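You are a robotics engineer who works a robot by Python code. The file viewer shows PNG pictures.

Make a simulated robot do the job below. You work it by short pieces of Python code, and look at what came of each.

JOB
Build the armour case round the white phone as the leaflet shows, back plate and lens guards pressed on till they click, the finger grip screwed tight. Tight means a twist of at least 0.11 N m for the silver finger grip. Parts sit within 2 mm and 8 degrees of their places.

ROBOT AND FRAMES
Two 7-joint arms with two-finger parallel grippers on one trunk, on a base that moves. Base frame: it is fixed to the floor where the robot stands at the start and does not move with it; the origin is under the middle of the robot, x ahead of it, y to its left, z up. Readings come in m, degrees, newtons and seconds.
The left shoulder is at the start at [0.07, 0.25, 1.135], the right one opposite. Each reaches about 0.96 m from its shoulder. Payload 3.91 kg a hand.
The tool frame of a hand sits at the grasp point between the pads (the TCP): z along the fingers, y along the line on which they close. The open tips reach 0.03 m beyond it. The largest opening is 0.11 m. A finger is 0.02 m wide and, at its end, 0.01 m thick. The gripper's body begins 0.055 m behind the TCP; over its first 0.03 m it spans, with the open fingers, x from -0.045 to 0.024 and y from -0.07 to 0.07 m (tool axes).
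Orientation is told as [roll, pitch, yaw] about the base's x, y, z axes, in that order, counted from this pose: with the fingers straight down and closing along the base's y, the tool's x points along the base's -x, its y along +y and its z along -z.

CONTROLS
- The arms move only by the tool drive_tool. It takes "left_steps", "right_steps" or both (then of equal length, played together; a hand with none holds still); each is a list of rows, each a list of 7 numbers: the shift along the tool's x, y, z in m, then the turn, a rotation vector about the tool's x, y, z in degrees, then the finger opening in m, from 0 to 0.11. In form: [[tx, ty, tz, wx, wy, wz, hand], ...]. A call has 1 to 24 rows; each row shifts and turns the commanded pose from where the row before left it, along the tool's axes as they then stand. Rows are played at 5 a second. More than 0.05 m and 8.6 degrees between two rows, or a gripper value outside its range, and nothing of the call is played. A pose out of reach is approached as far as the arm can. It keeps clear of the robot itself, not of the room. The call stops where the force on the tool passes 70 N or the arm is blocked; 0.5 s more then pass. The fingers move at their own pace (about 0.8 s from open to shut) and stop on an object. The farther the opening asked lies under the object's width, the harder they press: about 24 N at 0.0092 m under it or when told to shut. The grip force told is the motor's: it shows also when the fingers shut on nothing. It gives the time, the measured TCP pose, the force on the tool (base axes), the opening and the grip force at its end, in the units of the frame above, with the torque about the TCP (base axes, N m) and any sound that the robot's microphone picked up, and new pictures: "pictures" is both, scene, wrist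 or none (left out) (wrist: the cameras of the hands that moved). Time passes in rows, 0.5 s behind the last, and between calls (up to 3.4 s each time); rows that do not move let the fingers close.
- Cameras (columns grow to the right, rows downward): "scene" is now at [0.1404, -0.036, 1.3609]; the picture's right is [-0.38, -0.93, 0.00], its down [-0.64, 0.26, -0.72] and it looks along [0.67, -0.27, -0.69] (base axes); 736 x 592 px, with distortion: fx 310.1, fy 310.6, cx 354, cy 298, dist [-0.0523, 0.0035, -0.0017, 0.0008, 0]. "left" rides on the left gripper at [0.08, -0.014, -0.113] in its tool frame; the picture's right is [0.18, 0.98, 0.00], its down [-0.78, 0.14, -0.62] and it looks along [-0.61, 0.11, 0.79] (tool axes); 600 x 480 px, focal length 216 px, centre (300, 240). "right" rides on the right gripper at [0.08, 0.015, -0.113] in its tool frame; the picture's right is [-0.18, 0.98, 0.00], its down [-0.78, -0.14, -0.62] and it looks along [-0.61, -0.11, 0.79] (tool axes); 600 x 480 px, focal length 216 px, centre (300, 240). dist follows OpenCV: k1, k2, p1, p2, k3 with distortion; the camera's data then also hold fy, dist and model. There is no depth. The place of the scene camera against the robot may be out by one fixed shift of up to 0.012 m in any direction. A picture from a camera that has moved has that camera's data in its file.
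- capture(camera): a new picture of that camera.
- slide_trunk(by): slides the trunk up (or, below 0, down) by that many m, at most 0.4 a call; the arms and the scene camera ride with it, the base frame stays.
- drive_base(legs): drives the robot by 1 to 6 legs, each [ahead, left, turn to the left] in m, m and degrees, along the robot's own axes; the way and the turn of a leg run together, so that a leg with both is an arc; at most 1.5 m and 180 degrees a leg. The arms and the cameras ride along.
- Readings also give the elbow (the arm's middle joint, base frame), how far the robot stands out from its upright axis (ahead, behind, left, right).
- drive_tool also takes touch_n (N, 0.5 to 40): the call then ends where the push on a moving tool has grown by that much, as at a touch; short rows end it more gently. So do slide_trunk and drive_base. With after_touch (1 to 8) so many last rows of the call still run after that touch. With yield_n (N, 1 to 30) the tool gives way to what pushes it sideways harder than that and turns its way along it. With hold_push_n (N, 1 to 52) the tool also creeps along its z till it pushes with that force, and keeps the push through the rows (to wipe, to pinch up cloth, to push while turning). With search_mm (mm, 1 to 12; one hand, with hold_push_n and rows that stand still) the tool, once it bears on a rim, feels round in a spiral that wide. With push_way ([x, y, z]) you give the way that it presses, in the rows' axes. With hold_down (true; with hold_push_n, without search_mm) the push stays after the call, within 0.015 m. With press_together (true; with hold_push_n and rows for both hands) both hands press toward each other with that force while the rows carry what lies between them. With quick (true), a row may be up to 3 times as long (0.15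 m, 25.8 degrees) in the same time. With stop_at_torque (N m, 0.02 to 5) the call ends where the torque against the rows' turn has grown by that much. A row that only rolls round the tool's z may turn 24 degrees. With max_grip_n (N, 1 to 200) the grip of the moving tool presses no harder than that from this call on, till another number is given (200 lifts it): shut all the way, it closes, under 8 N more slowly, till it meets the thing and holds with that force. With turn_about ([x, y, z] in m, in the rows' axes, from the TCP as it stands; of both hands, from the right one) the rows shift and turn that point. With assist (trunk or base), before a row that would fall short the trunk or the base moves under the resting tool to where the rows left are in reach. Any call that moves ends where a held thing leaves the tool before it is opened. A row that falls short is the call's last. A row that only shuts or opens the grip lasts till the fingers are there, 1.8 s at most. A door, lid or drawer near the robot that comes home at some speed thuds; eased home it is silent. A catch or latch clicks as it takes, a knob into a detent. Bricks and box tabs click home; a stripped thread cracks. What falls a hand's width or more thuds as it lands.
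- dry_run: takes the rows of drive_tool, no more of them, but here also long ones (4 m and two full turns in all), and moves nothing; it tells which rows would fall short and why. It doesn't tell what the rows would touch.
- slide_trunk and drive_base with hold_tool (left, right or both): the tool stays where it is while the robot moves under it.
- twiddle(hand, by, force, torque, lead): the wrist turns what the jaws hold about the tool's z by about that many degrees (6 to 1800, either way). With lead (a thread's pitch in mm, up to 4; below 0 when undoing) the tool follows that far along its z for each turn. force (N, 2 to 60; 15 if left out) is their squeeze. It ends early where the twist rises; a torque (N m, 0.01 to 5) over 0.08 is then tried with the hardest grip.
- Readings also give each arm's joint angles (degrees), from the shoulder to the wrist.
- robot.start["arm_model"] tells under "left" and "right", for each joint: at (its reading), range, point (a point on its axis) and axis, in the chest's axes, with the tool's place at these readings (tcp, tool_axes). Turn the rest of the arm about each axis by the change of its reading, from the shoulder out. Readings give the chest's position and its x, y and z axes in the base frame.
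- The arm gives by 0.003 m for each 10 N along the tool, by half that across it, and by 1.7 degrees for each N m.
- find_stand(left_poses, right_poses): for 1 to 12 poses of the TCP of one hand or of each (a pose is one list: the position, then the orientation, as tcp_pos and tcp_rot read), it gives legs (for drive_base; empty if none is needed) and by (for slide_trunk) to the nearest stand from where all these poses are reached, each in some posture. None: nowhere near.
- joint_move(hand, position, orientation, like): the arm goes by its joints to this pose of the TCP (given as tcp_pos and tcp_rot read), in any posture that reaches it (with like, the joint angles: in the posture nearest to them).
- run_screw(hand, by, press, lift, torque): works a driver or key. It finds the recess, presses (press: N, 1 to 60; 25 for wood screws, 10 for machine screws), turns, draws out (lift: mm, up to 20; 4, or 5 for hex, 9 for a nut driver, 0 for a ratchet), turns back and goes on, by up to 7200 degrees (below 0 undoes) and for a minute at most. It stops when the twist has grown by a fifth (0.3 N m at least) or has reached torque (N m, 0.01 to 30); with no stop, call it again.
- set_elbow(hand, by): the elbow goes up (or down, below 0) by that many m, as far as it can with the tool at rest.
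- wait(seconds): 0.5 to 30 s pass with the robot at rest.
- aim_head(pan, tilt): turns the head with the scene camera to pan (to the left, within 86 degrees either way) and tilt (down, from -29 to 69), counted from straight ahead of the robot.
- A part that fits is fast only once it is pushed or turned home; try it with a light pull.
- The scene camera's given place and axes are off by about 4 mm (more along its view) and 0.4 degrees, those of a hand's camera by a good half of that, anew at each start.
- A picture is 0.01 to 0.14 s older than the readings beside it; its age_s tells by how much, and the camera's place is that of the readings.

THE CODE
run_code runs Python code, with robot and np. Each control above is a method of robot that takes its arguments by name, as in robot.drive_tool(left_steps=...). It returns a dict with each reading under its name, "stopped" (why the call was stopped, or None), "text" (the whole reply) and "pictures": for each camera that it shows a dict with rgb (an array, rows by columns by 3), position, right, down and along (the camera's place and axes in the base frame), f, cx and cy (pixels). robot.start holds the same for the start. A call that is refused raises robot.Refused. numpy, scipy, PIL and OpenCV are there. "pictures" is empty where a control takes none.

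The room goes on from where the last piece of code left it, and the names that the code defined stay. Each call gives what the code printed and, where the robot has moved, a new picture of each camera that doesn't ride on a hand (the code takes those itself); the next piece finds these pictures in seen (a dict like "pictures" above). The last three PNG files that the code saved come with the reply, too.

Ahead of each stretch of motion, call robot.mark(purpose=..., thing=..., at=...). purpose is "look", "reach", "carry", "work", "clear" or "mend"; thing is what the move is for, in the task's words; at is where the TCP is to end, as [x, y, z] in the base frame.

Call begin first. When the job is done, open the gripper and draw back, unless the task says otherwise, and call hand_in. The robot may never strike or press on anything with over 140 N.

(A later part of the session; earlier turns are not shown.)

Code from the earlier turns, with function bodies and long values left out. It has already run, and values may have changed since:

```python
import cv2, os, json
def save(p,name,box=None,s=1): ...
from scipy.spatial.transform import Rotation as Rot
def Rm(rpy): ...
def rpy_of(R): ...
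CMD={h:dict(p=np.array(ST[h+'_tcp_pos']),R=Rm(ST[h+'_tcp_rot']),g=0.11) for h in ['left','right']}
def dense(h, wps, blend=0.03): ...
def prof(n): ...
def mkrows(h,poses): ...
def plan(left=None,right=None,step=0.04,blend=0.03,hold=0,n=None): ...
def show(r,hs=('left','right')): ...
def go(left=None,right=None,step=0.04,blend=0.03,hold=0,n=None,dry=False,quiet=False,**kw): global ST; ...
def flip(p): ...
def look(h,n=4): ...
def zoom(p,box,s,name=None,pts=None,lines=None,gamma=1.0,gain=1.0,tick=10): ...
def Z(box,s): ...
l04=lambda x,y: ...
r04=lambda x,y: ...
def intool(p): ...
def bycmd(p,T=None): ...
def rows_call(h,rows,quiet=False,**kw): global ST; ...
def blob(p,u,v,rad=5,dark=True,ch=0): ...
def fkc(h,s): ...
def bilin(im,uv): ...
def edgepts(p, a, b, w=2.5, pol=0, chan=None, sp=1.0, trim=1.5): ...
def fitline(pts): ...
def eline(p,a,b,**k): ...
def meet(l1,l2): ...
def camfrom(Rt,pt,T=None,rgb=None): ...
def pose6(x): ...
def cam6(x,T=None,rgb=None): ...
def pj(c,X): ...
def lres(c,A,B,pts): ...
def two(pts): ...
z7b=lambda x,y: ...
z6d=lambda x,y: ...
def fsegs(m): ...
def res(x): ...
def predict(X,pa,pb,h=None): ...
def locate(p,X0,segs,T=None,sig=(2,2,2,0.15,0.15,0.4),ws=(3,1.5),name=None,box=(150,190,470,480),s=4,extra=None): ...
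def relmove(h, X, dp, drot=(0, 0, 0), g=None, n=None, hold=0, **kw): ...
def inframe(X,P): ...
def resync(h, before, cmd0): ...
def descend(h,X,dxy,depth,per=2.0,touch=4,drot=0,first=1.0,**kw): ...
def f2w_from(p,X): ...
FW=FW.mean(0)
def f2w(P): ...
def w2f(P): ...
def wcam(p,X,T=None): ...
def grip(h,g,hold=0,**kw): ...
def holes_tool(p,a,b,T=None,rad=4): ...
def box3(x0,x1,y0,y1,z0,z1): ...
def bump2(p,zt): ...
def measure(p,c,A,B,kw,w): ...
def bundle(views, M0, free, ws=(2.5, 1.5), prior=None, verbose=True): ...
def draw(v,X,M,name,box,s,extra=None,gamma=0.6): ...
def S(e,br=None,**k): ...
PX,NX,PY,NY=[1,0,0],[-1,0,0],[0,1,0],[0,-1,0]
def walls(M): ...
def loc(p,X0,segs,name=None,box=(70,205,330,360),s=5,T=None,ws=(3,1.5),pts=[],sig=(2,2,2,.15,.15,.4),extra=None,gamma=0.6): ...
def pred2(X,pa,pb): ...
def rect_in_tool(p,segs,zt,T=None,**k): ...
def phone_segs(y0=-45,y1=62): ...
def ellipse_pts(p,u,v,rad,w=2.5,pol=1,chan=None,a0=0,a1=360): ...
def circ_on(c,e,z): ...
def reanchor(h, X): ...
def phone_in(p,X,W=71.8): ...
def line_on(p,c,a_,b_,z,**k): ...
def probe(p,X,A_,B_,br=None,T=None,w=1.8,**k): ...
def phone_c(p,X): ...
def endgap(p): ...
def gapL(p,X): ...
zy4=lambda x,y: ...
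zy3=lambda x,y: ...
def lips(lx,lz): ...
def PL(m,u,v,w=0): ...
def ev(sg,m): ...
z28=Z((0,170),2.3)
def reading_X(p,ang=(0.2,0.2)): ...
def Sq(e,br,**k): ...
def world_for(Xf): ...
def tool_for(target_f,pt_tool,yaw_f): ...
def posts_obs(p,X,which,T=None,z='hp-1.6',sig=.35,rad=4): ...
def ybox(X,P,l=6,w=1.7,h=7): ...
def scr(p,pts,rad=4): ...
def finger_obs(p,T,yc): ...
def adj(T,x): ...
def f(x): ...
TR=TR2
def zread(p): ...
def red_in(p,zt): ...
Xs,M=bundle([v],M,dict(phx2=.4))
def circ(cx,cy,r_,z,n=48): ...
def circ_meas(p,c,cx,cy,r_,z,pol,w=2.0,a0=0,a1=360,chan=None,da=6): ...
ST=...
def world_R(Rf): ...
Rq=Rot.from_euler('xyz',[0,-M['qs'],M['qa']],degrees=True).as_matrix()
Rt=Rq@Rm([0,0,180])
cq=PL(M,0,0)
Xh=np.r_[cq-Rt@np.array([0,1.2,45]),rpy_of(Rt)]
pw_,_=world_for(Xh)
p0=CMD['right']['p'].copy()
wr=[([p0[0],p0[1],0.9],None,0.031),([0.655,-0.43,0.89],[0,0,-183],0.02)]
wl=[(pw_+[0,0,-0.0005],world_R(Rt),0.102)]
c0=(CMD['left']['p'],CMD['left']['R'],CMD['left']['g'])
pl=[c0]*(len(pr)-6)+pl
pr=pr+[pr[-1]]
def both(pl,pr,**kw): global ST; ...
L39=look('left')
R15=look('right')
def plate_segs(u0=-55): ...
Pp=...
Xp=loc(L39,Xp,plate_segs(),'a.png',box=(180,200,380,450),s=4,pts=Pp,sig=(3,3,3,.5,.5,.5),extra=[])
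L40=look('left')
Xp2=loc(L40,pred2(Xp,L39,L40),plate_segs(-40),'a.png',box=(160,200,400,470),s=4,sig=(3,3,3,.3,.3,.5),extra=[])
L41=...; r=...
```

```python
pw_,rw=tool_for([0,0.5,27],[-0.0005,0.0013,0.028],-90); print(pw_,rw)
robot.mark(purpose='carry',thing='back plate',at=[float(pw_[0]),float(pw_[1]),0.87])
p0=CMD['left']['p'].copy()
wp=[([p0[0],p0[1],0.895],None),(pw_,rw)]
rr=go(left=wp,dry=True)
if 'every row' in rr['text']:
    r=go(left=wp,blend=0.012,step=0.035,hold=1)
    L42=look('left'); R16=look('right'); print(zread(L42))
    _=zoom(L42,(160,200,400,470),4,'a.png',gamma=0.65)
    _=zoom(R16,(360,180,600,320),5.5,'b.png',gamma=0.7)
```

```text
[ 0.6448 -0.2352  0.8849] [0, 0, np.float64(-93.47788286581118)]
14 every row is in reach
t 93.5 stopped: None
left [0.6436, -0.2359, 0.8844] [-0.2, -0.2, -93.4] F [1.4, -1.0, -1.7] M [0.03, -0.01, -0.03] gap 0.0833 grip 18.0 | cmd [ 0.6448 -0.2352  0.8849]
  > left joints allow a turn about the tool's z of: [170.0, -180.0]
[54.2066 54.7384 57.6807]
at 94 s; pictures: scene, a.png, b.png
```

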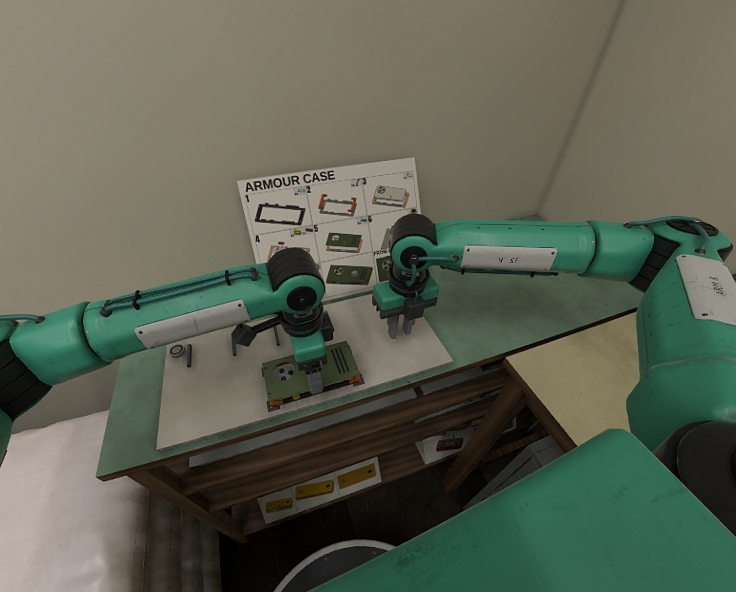

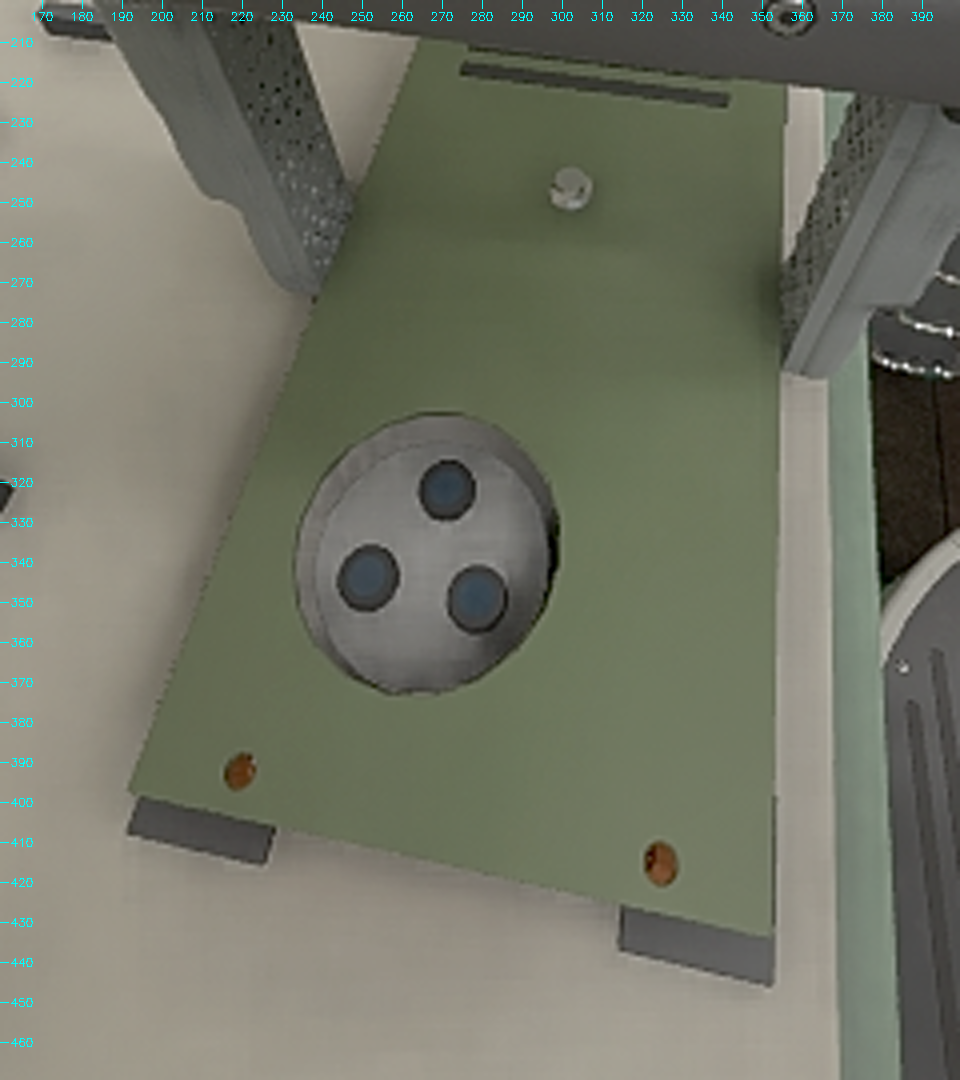

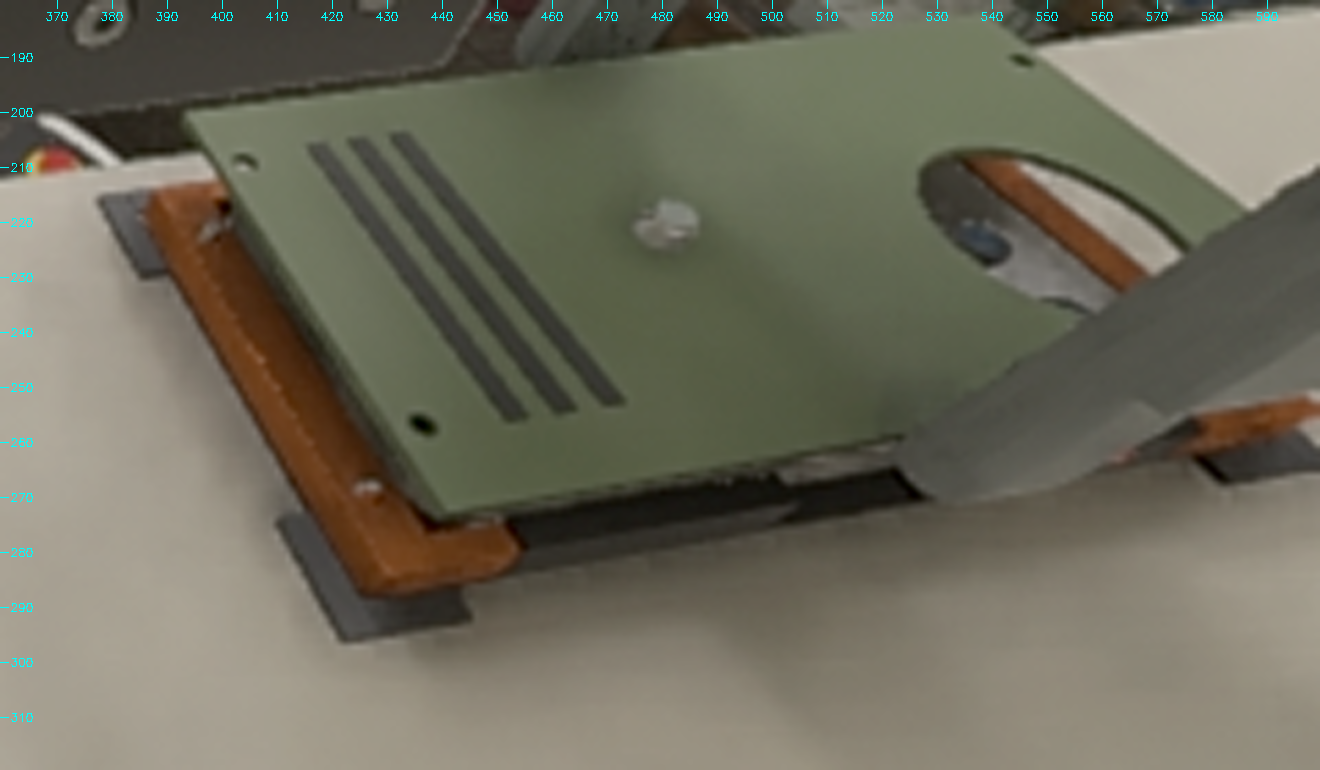

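```python
def JG(m,x,y,z):
    a_=np.radians(m['ja']); return [m['jx']+x*np.cos(a_)-y*np.sin(a_),m['jy']+x*np.sin(a_)+y*np.cos(a_),z]
def LN(m,i,z):
    a_=np.radians(m['la']+[-90,30,150][i]); return [m['lx']+m['lr']*np.cos(a_),m['ly']+m['lr']*np.sin(a_),z]
def ev(sg,m): return eval(sg[0],{'np':np,'Q':lambda u,v,w=0:PL(m,u,v,w),'J':lambda x,y,z:JG(m,x,y,z),'L':lambda i,z:LN(m,i,z)},m)
M.update(jx=0,jy=-0.3,ja=0.2,KX=48.75,KY=92.3,lx=11.5,ly=48.5,lr=10.55,la=-0.1,lz=14.5,qx=0,qy=0,qz=27,qa=90,qs=0,qr=0,qw=42.3,ql=85.5,ph=80.78)
z15r=Z((300,170),4.5); z16r=Z((360,180),5.5); z42=Z((160,200),4)
PR15=[('[-28.2,-py,11.5]',z15r(443,232),.6),('[28.2,-py,11.5]',z15r(573,443),.6),('[28.2,py,11.5]',z15r(1272,326),.6),('[-28.2,py,11.5]',z15r(1052,149),.6)]
XR15=loc(R15,reading_X(R15,(0.1,-0.5)),[],T=TR,pts=PR15,sig=(5,5,2,.3,.3,.4))
SJR=[S('J(KX,-90,0),J(KX,-72,0)',PX),S('J(29,-KY,0),J(47,-KY,0)',NY),S('J(-29,-KY,0),J(-47,-KY,0)',NY),S('J(KX,72,0),J(KX,88,0)',PX)]
SR15=SJR+[S('[A,-60,0],[A,20,0]',PX),S('[-A,-58,hw],[-A,-16,hw]',NX),S('[-20,-B,0],[20,-B,0]',NY),S('[-A,45,hw],[-A,61,hw]',NX)]
PR15+=[('L(0,lz)',z15r(1042,284),.4),('L(1,lz)',z15r(1144,306),.4),('L(2,lz)',z15r(1071,243),.4)]
PR16=[('[-28.2,-py,11.5]',z16r(212,230),.6),('[28.2,-py,11.5]',z16r(367,488),.6),('Q(-ph,28.2)',z16r(245,162),.4),('Q(-ph,-28.2)',z16r(423,424),.4),('Q(-ql,qw)',z16r(184,112),.5),('Q(-ql,-qw)',z16r(444,512),.5),('Q(ph,28.2)',z16r(1022,60),.5)]
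SR16=SJR+[S('[A,-60,0],[A,10,0]',PX),S('[-20,-B,0],[20,-B,0]',NY),S('Q(-83,qw),Q(-40,qw)',PX)]
HL=[blob(L42,*z42(*q),7,dark=False,ch=0) for q in [(240,771),(660,863)]]
def holeblob(p,uv,rad=8):
    q=dict(rgb=np.repeat((p['rgb'].astype(float)@np.array([-.5,1,0.]))[...,None],3,2)); return np.array(blob(q,*uv,rad))
HL=[holeblob(L41,z42(*q)) for q in [(240,771),(660,863)]]; print(HL,[holeblob(L42,h_) for h_ in HL])
def lens_obs(p,guess,rad=7.5,sig=.3):
    return [(f'L({i},lz-1.1)',np.array(cv2.fitEllipse(ellipse_pts(p,*g,rad).astype(np.float32))[0]),sig) for i,g in enumerate(guess)]
P42=[('Q(ph,-28.2)',HL[0],.25),('Q(ph,28.2)',HL[1],.25)]+lens_obs(L42,[z42(*q) for q in [(447,490),(368,578),(477,598)]])
SJL=[S('J(28,KY,kh),J(47,KY,kh)',PY),S('J(-28,KY,kh),J(-47,KY,kh)',PY),S('J(KX,87,kh),J(KX,92,kh)',PX),S('J(-KX,86,kh),J(-KX,92,kh)',NX)]
SQL=[S('Q(-40,qw),Q(68,qw)',NX),S('Q(15,-qw),Q(83,-qw)',PX),S('Q(ql,-22),Q(ql,22)',PY)]
X42=reading_X(L42,(0.1,0.1))
Xs,M=bundle([dict(p=R16,X=XR15,T=TR,pts=PR16,sig=(.5,.5,.5,.1,.1,.1)),dict(p=L42,X=X42,pts=P42,sig=(2,2,.7,.2,.2,.3))],M,dict(qx=3,qy=3,qz=3,qa=1,qs=.5,qr=.5),ws=(1,))
V=[dict(p=R15,X=XR15,T=TR,pts=PR15,segs=SR15,sig=(2,2,2,.3,.3,.3)),dict(p=R16,X=XR15,T=TR,pts=PR16,segs=SR16,sig=(2,2,2,.3,.3,.3)),dict(p=L42,X=Xs[1],pts=P42,segs=SJL+SQL,sig=(2,2,.7,.2,.2,.3))]
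Xs,M=bundle(V,M,dict(qx=3,qy=3,qz=3,qa=1,qs=.5,qr=.5,jx=.6,jy=.8,ja=.3,KX=.2,KY=.4,lx=.3,ly=.4,la=.2,lz=.7,qw=.1,ql=.3),ws=(3,2,1.5))
XR15,XR16,X42=Xs
_=draw(V[2],X42,M,'a.png',(160,290,400,470),4.5,extra=walls(M)[-4:]); _=draw(V[1],XR16,M,'b.png',(360,180,600,320),5.5,extra=walls(M)[-4:])
```

```text
[  22.9  -191.47   62.09    0.09   -0.36  180.35] was [  22.62 -188.66   61.51    0.1    -0.5   180.43]
{}
pts [-0.5  0.3  0.2 -0.6  0.6  0.1 -0.5  0.2]
[array([219.5839, 392.2189]), array([324.6804, 415.2798])] [array([219.5006, 392.5002]), array([324.7011, 415.4565])]
[  22.94 -191.26   62.13    0.1    -0.34  180.34] was [  22.9  -191.47   62.09    0.09   -0.36  180.35]
[ -2.25   1.11  54.75   0.12   0.15 -90.25] was [ -2.7    0.6   54.47   0.1    0.1  -90.07]
{'qx': (-0.86, 0.21), 'qy': (0.98, 0.18), 'qz': (27.28, 0.46), 'qa': (90.08, 0.15), 'qs': (-0.18, 0.22), 'qr': (0.64, 0.43)}
pts [-1.  -0.1  0.8 -1.1 -0.3  0.2 -0.5  0.1  0.3  0.3  1.2 -0.3  0.1  0.6 -0.2 -0.4  0.4  0.3 -0.2  0.5  0.3 -0.1 -0.4 -0.2]
[  22.39 -191.23   62.38    0.15   -0.11  180.31] was [  22.9  -191.47   62.09    0.09   -0.36  180.35]
[  22.46 -191.29   62.29    0.2    -0.14  180.32] was [  22.9  -191.47   62.09    0.09   -0.36  180.35]
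[ -2.62   0.74  54.62   0.09   0.18 -90.26] was [ -2.25   1.11  54.75   0.12   0.15 -90.25]
{'qx': (-1.0, 0.2), 'qy': (0.63, 0.29), 'qz': (27.41, 0.36), 'qa': (90.16, 0.12), 'qs': (-0.33, 0.21), 'qr': (0.54, 0.32), 'jx': (-0.33, 0.14), 'jy': (0.24, 0.17), 'ja': (-0.09, 0.09), 'KX': (48.76, 0.11), 'KY': (91.95, 0.16), 'lx': (11.07, 0.19), 'ly': (48.24, 0.28), 'la': (-0.1, 0.19), 'lz': (14.75, 0.31), 'qw': (42.3, 0.08), 'ql': (85.63, 0.09)}
pts [-0.7  0.5 -0.1 -0.   0.4  0.4 -0.4  0.1  0.4 -0.2 -0.2  0.1 -0.3  0.2 -0.5 -0.1  1.3 -0.7 -0.2 -0.1  0.1  0.2  0.  -0.1  1.4 -0.   0.3  0.1 -1.4 -0.3 -0.7
 -0.4 -0.3  0.3  0.1 -0.1 -0.4 -0.1]
at 94 s; pictures: a.png, b.png
```

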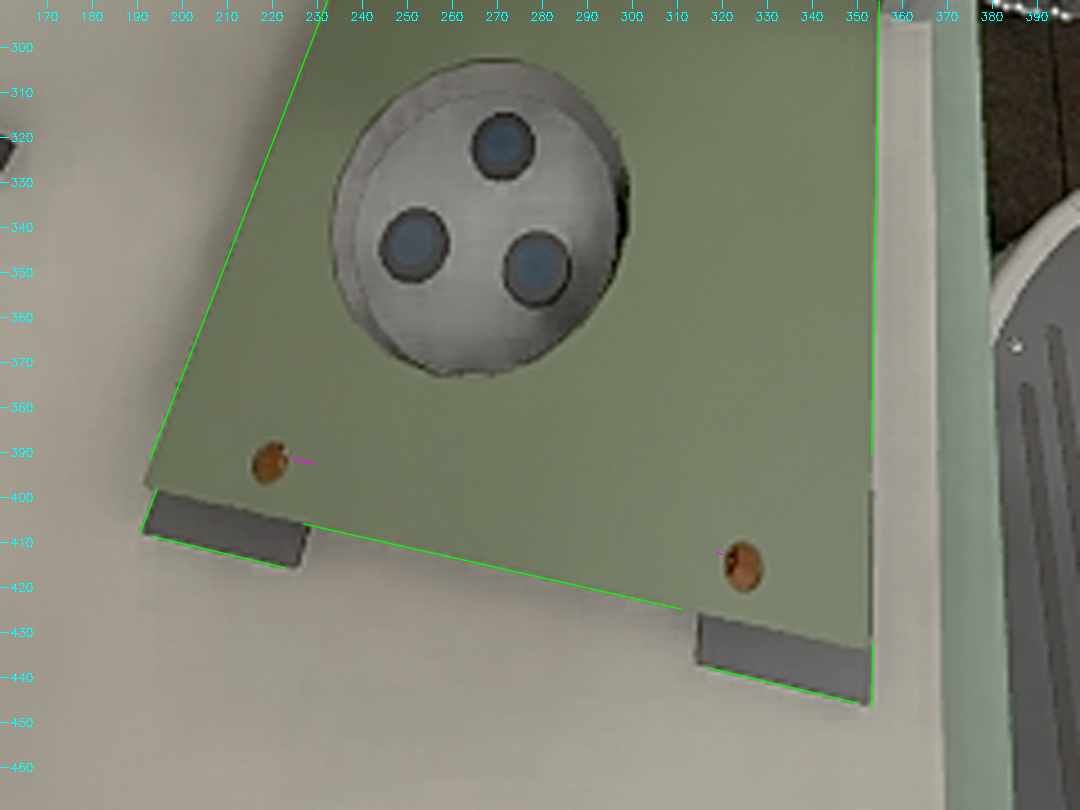

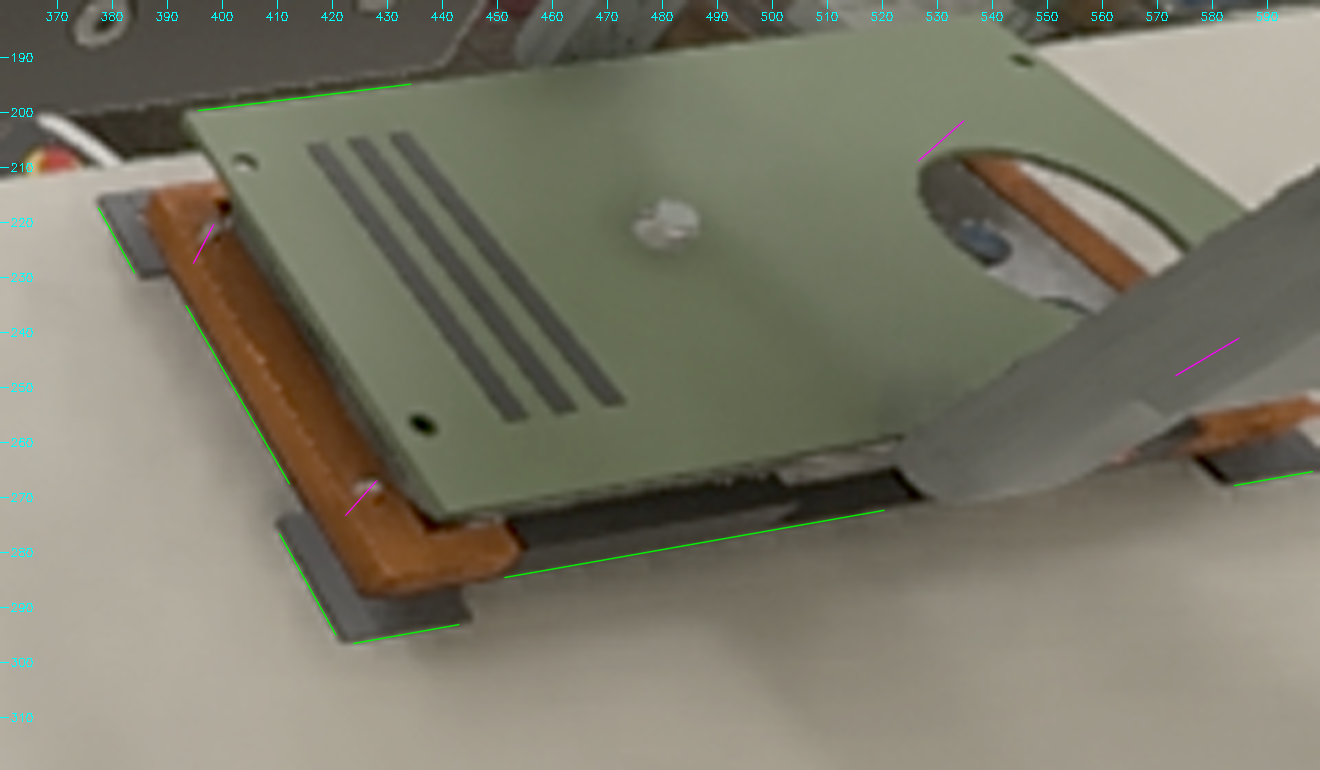

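```python
r=relmove('left',X42,[0.9,-0.7,-10.6],[0.2,-0.3,-0.16],n=3,hold=2)
def plate_fit(Lp,Rp,Xl,dq,name=None,postsR=True):
    global M
    M['qx']+=dq[0];M['qy']+=dq[1];M['qz']+=dq[2]
    c=cam6(Xl); P=[('Q(ph,-28.2)',HL[0]+[0,.2],.25),('Q(ph,28.2)',HL[1]+[0,.2],.25)]+lens_obs(Lp,[pj(c,LN(M,i,13.6))[0] for i in range(3)],rad=8.0)
    vl=dict(p=Lp,X=Xl,pts=P,sig=(2,2,.5,.15,.15,.3)); fr=dict(qx=2,qy=2,qz=.6,qa=.5,qs=.3,qr=.3)
    Xs,M2=bundle([vl],M,fr,ws=(1,),verbose=False)
    Xs,M2=bundle([dict(vl,segs=SJL+SQL,X=np.r_[Xs[0][:2],Xl[2:]])],M2,fr,verbose=False)
    cr=cam6(XR16,TR); PR=[(e,np.array(blob(Rp,*pj(cr,ev((e,),M2))[0],4,ch=1)),.4) for e in ['Q(-ph,-28.2)']]
    V=[dict(p=Rp,X=XR16,T=TR,pts=PR,segs=SR16+[S('Q(-ql,-40,-0.7),Q(-ql,40,-0.7)',PY,chan=[-1,1.3,0],sig=.4)],sig=(.5,.5,.3,.1,.1,.1)),dict(vl,segs=SJL+SQL,X=np.r_[Xs[0][:2],Xl[2:]])]
    Xs,M=bundle(V,M2,fr)
    c=cam6(Xs[1])
    ims=[]
    for h_ in HL:
        bx_=(h_[0]-12,h_[1]-12,h_[0]+12,h_[1]+12); bx_=[int(b_) for b_ in bx_]
        ims.append(np.vstack([zoom(Lp,bx_,16,gamma=0.6,tick=5),zoom(Lp,bx_,16,gamma=0.6,tick=5,lines=[(pj(c,circ(sx*28.2,M['py'],1.6,M['hp'])),(255,0,255)) for sx in(1,-1)]+[pj(c,[PL(M,M['ph']+2.1*np.cos(a_),sx*28.2+2.1*np.sin(a_)) for a_ in np.linspace(0,6.283,30)]) for sx in(1,-1)])]))
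    ims.append(zoom(Rp,(370,200,470,296),8,gamma=0.6))
    if name: save(np.hstack(ims),name)
    return Xs[1]
L43=look('left'); R17=look('right'); print(zread(L43))
Xi=pred2(X42,L42,L43); M['qs']+=0.2; M['qr']-=0.3
X43=plate_fit(L43,R17,Xi,(Xi-X42)[:3],'a.png')
```

```text
t 94.6 stopped: None
left [0.6437, -0.2365, 0.8755] [0.3, -0.2, -93.6] F [0.2, 0.2, 0.1] M [0.0, 0.01, 0.02] gap 0.0833 grip 18.3 | cmd [ 0.6456 -0.236   0.8743]
  > left_mean force: [0.29, -0.4, -1.2]
  > right_mean force: [0.19, 0.11, 0.0]
  > left joints allow a turn about the tool's z of: [170.0, -180.0]
[45.3066 44.5614 47.2054]
[  22.37 -191.24   62.16    0.24   -0.1   180.33] was [  22.46 -191.29   62.29    0.2    -0.14  180.32]
[ -1.67   0.22  44.72   0.45   0.16 -90.29] was [ -1.62   0.21  44.63   0.55   0.19 -90.26]
{'qx': (0.1, 0.12), 'qy': (0.1, 0.06), 'qz': (17.44, 0.18), 'qa': (90.1, 0.08), 'qs': (-0.16, 0.15), 'qr': (0.18, 0.25)}
  big 0 Q(-ql,-40,-0.7),Q(-ql,40,-0.7) [-1.16 -0.15]
pts [-0.4 -0.2 -1.9 -1.2 -0.7 -1.  -0.6  0.7 -0.4  0.2 -0.9  0.5]
at 95 s; pictures: scene, a.png
```

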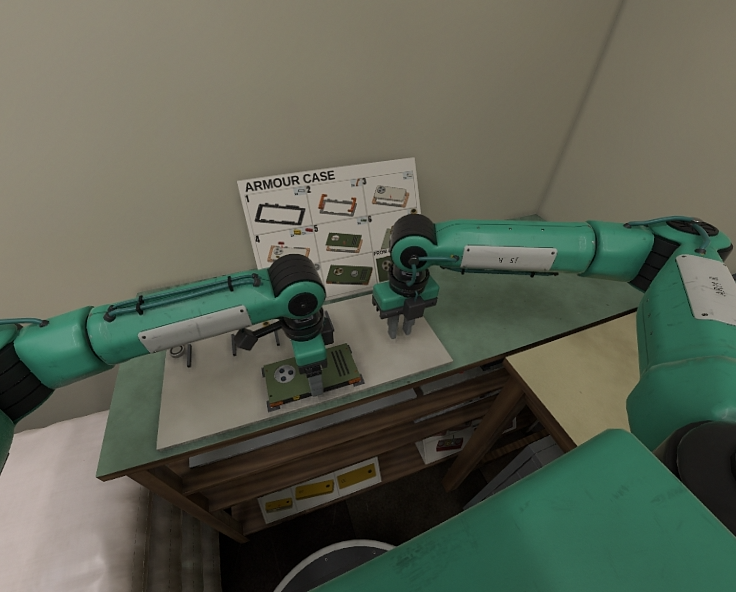

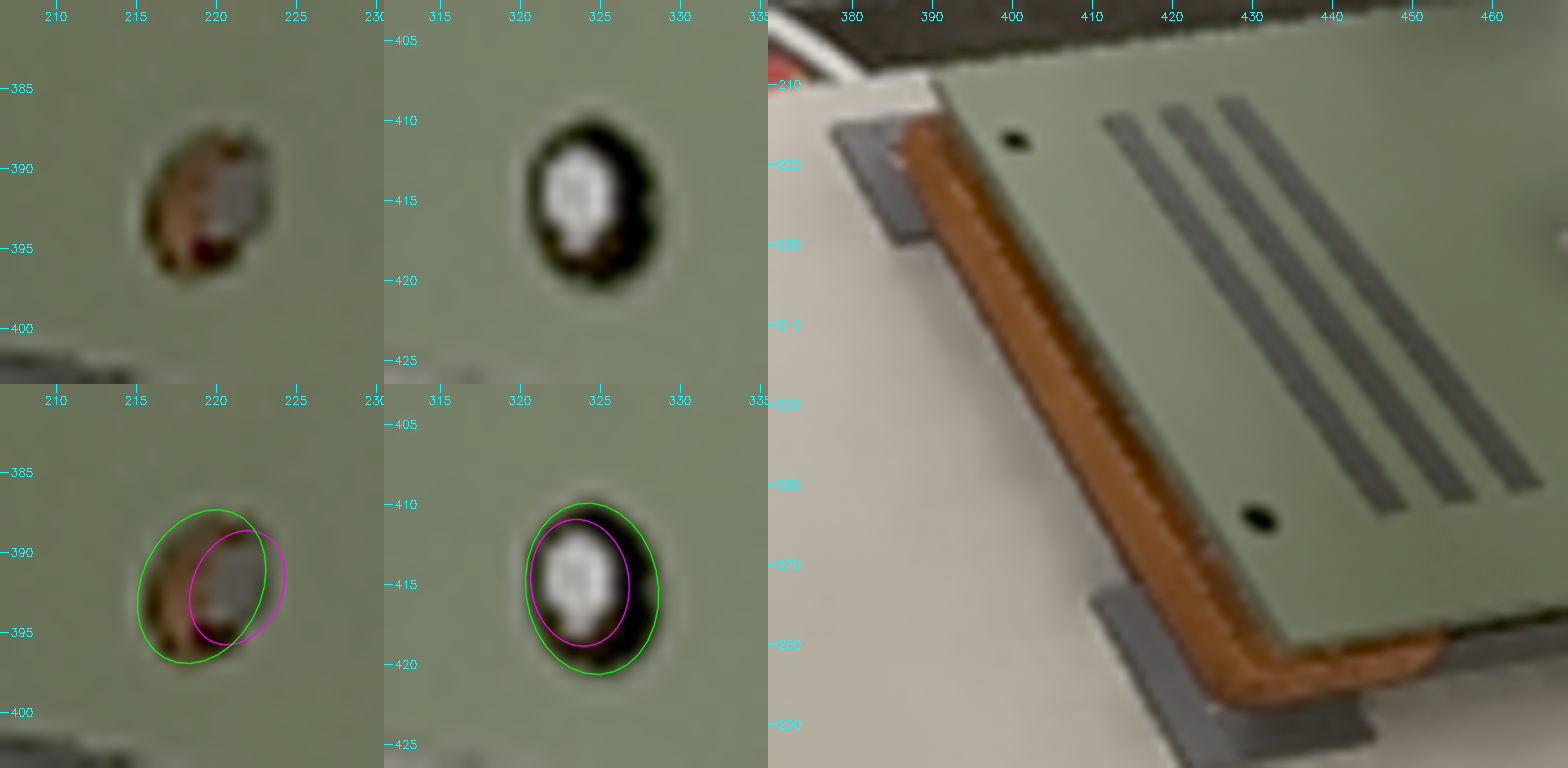

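```python
r=descend('left',X43,[-0.05,-0.25],7.5,per=1.0,touch=4,first=0.5,drot=-0.08)
L44=look('left'); R18=look('right'); print(zread(L44))
Xi=pred2(X43,L43,L44)
X44=plate_fit(L44,R18,Xi,(Xi-X43)[:3],'a.png')
```

```text
t 96.4 stopped: stopped in row 7 (left hand): the force on the tool changed by as much as was asked; the commanded pose now lies on the row's line, as far along as the tool got
left [0.6442, -0.2373, 0.8712] [0.2, -0.1, -93.8] F [-1.2, 0.1, -3.4] M [0.01, 0.05, -0.01] gap 0.0833 grip 18.5 | cmd [ 0.6456 -0.236   0.8743]
  > left joints allow a turn about the tool's z of: [170.0, -180.0]
  > heard: snap
  > stopped in row 7 (left hand): the force on the tool changed by as much as was asked; the commanded pose now lies on the row's line, as far along as the tool got
[41.0066 42.096  43.5546]
[  22.34 -191.32   62.36    0.18   -0.15  180.31] was [  22.46 -191.29   62.29    0.2    -0.14  180.32]
[ -1.36  -0.36  40.95   0.32   0.26 -90.35] was [ -1.36  -0.36  40.85   0.31   0.27 -90.32]
{'qx': (0.28, 0.11), 'qy': (-0.39, 0.06), 'qz': (13.51, 0.23), 'qa': (90.07, 0.08), 'qs': (-0.2, 0.16), 'qr': (-0.01, 0.29)}
pts [-0.5  0.3 -0.8 -0.5 -0.2 -0.7 -0.   2.4  0.1  2.3 -0.2  2.7]
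at 96 s; pictures: scene, a.png
```

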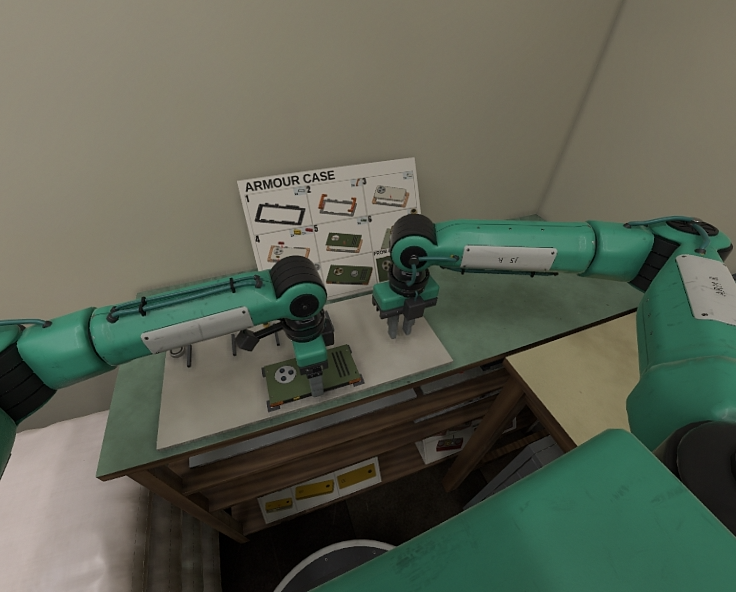

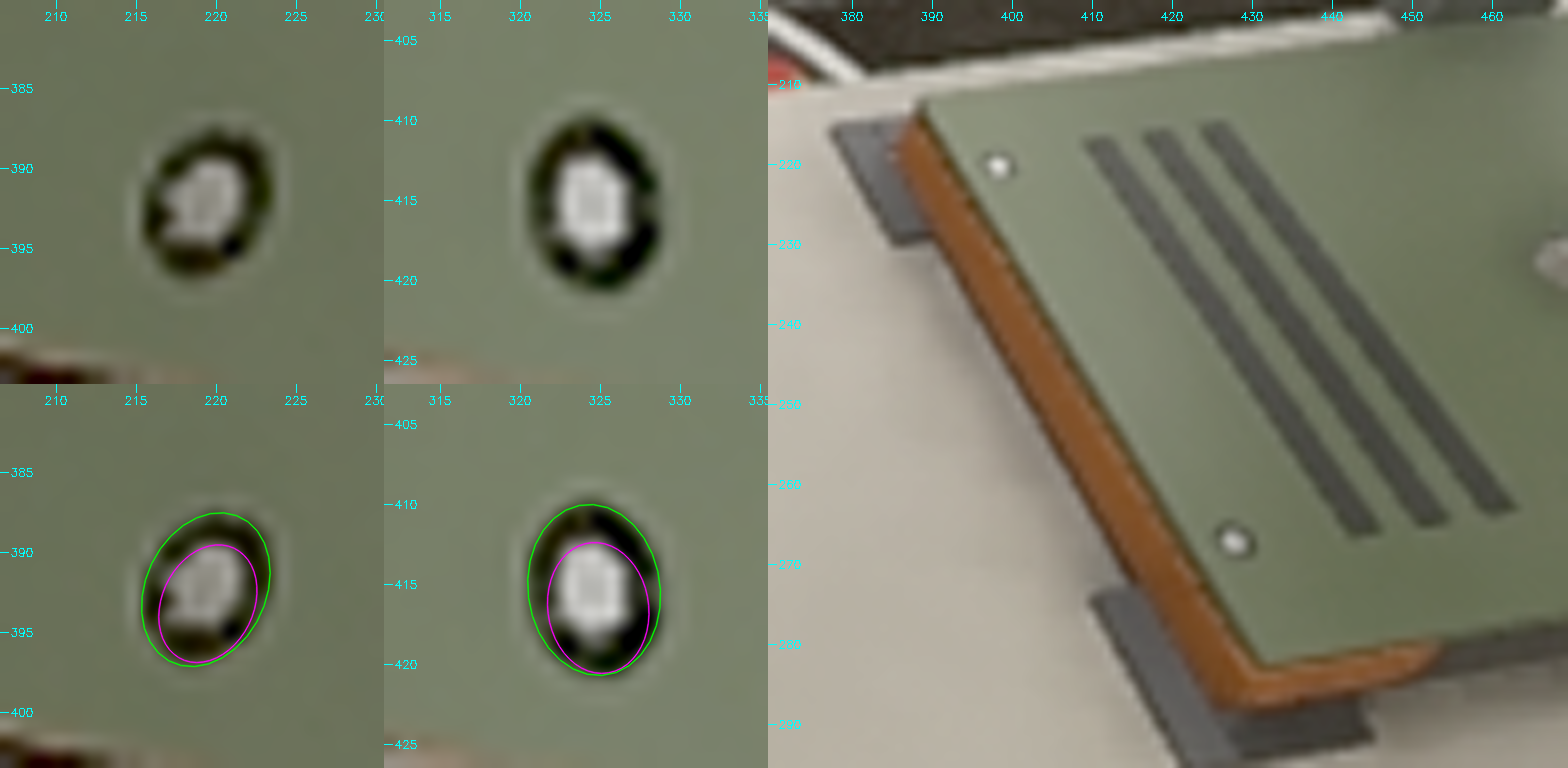

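```python
robot.mark(purpose='work',thing='back plate',at=[0.644,-0.237,0.869])
r=descend('left',X44,[0,0],8,per=1.0,touch=18,first=1.0)
L45=look('left'); R19=look('right'); print(zread(L45))
Xi=pred2(X44,L44,L45)
X45=plate_fit(L45,R19,Xi,(Xi-X44)[:3],'a.png')
save(np.vstack([zoom(p,(400,240,600,305),7,gamma=0.55) for p in (R15,R18,R19)]),'b.png')
```

```text
t 98.3 stopped: None
left [0.6441, -0.2373, 0.871] [0.3, -0.1, -93.8] F [-1.8, 3.4, 16.4] M [0.12, 0.1, -0.05] gap 0.0833 grip 18.4 | cmd [ 0.6456 -0.2362  0.8626]
  > left joints allow a turn about the tool's z of: [170.0, -180.0]
[40.8066 41.8213 43.2277]
[  21.91 -191.13   62.45    0.16   -0.15  180.32] was [  22.46 -191.29   62.29    0.2    -0.14  180.32]
[ -1.45  -0.38  40.7    0.46   0.29 -90.33] was [ -1.44  -0.4   38.11   0.49   0.26 -90.45]
{'qx': (0.25, 0.11), 'qy': (-0.41, 0.06), 'qz': (13.24, 0.25), 'qa': (90.08, 0.08), 'qs': (-0.19, 0.16), 'qr': (-0.22, 0.28)}
pts [-0.6  0.1 -0.7 -0.6 -0.2 -0.8 -0.2  2.1 -0.2  2.1 -0.5  2.4]
at 98 s; pictures: scene, a.png, b.png
```

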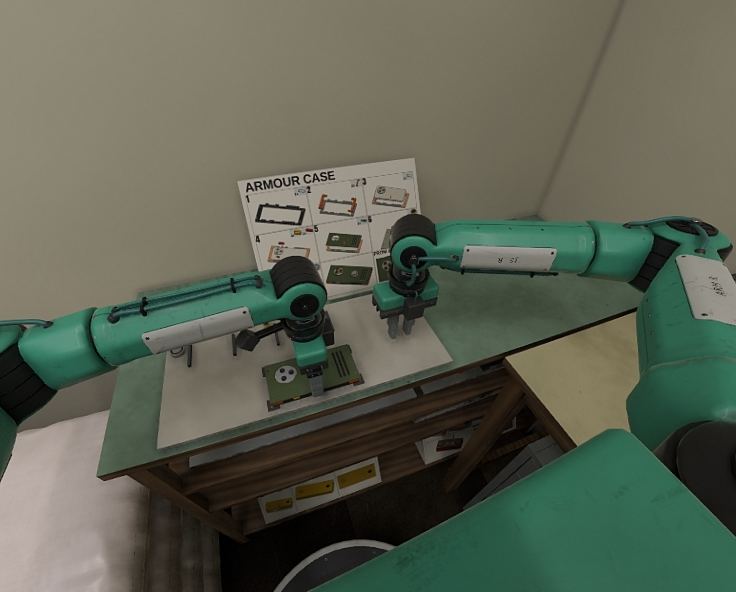

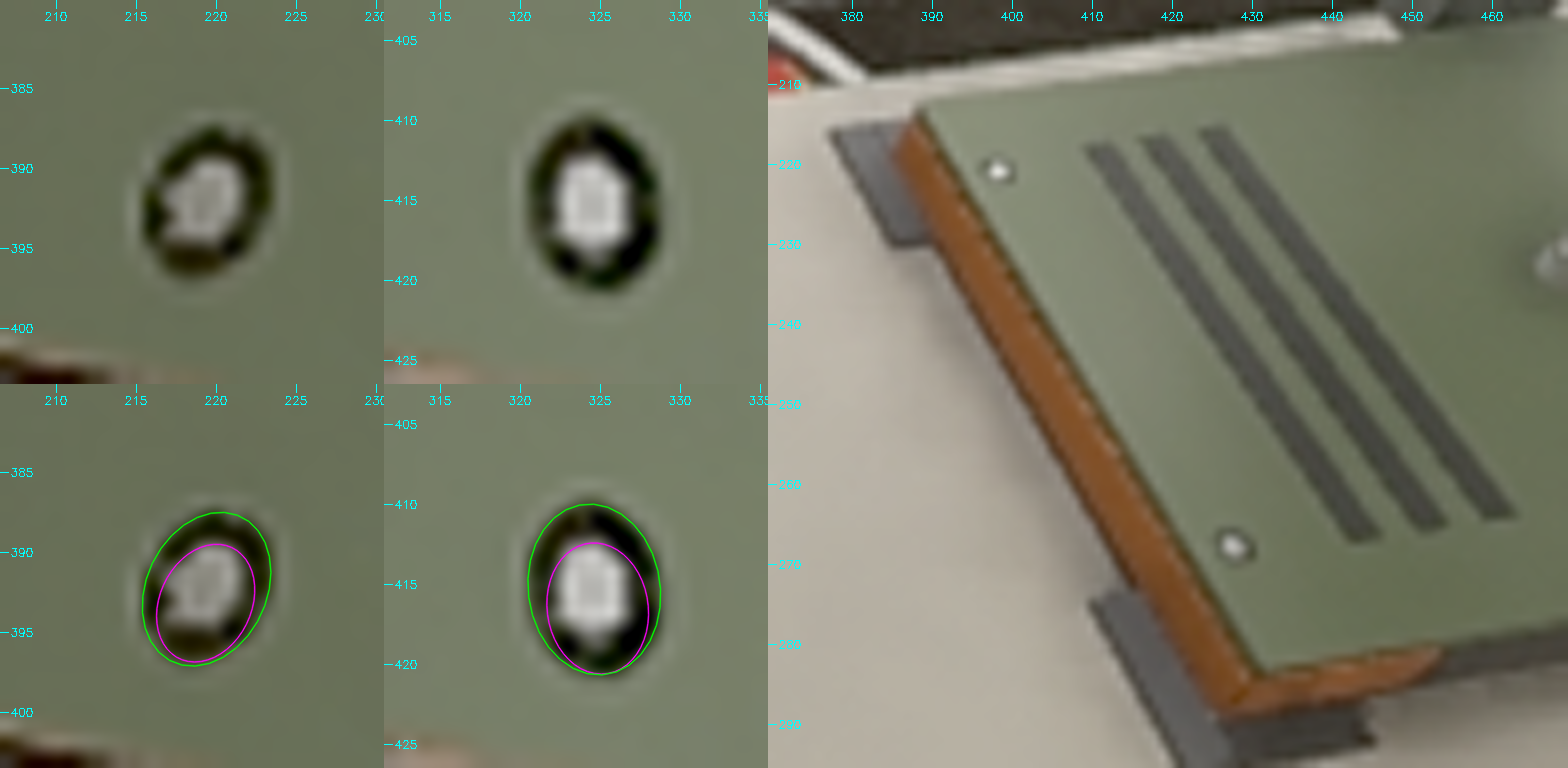

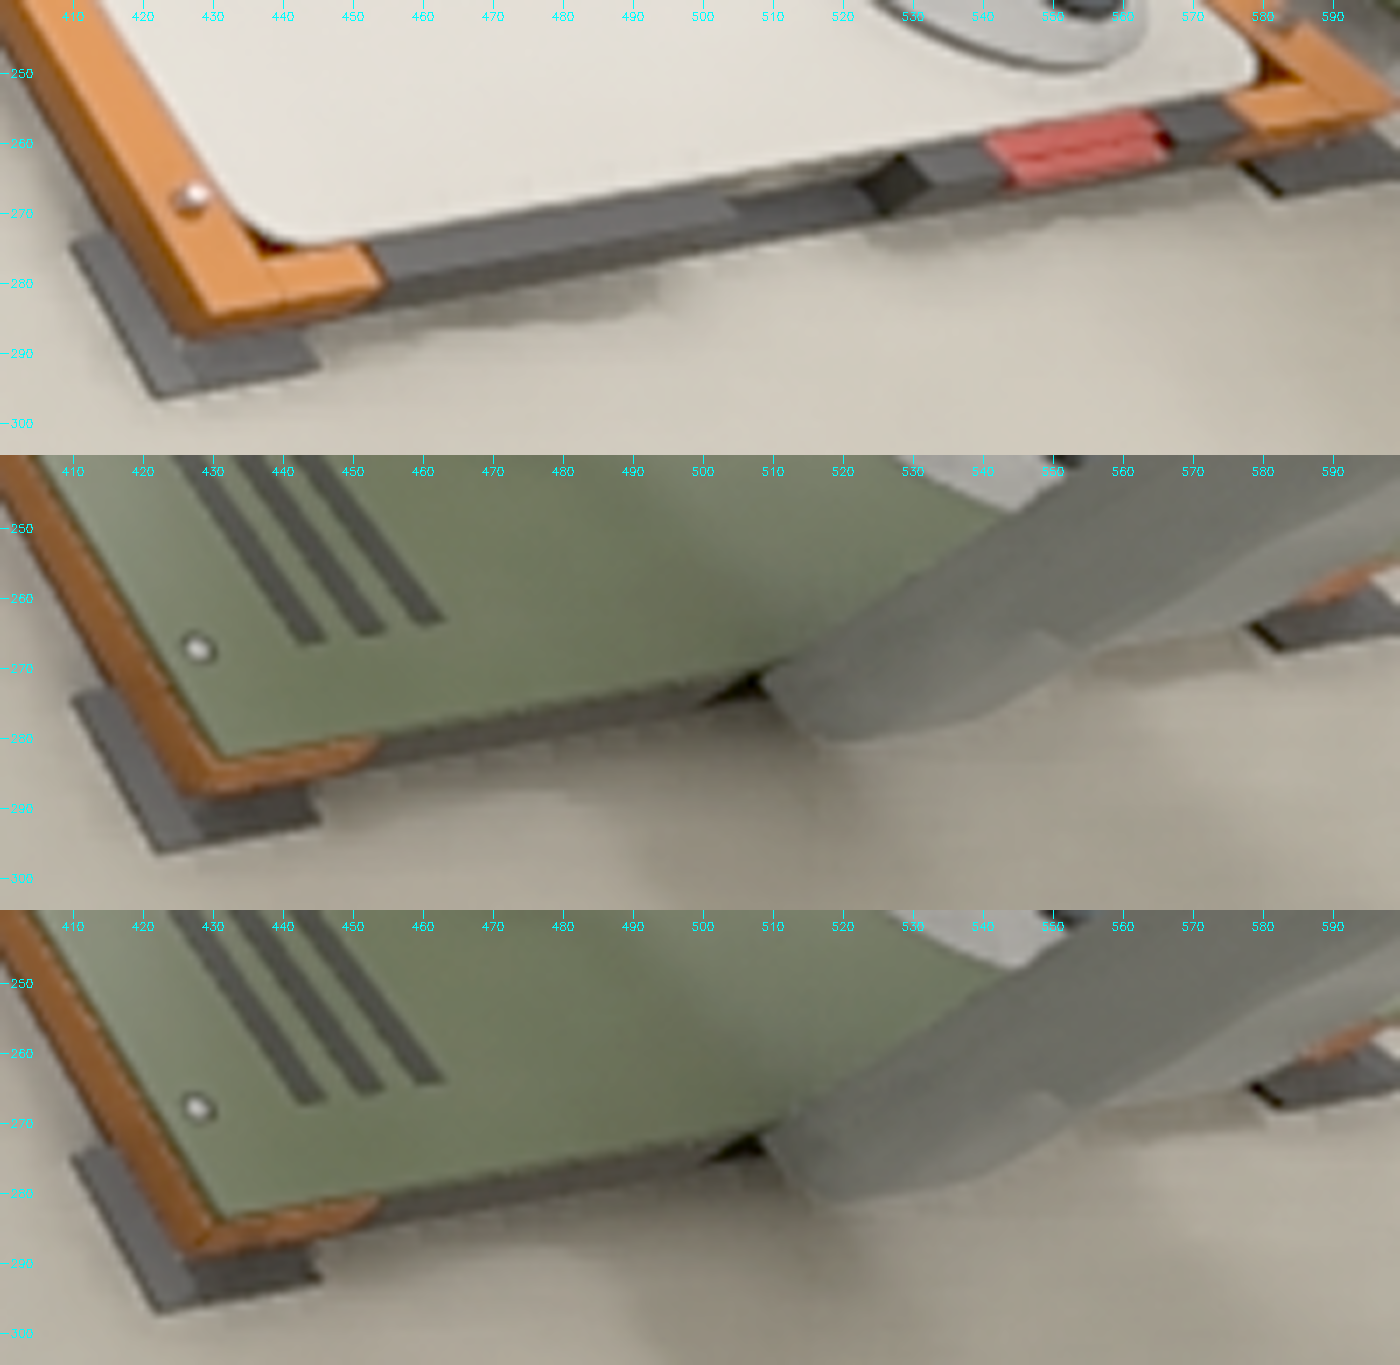

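```python
r=rows_call('left',[[0,0,0,0,0,0,0.06]]+[[0,0,0.001,0,0,0,0.06]]*8+[[0,0,0,0,0,0,0.06]]*2,max_grip_n=200)
L46=look('left'); R20=look('right'); print(zread(L46))
Xi=predict(X45,L45,L46)
X46=plate_fit(L46,R20,Xi,(Xi-X45)[:3],'a.png')
save(np.hstack([zoom(p,(375,200,445,300),7,gamma=0.55) for p in (R15,R19,R20)]),'b.png')
```

```text
t 100.8 stopped: None
left [0.6447, -0.2373, 0.8655] [0.4, -0.1, -93.4] F [-2.7, 1.5, 24.6] M [0.1, 0.15, 0.17] gap 0.083 grip 23.7 | cmd [ 0.6457 -0.2362  0.8546]
  > left_mean force: [-2.51, 2.99, 24.34]
  > right_mean force: [-0.06, 0.08, -0.26]
  > left joints allow a turn about the tool's z of: [170.0, -180.0]
[35.3066 34.3469 38.1315]
[  21.64 -191.25   62.86    0.11   -0.18  180.31] was [  22.46 -191.29   62.29    0.2    -0.14  180.32]
[ -1.32  -0.86  35.19   0.47   0.32 -90.07] was [ -1.38  -0.82  35.6    0.46   0.3  -90.09]
{'qx': (-0.11, 0.17), 'qy': (-0.38, 0.06), 'qz': (10.4, 0.31), 'qa': (89.95, 0.11), 'qs': (0.29, 0.2), 'qr': (-0.44, 0.36)}
  big 0 [A,-60,0],[A,10,0] [0.27 0.68]
pts [ 14.   -7.  -10.    0.5   0.8   6.9   0.    1.9  -0.1   1.9  -0.    2.2]
at 101 s; pictures: scene, a.png, b.png
```

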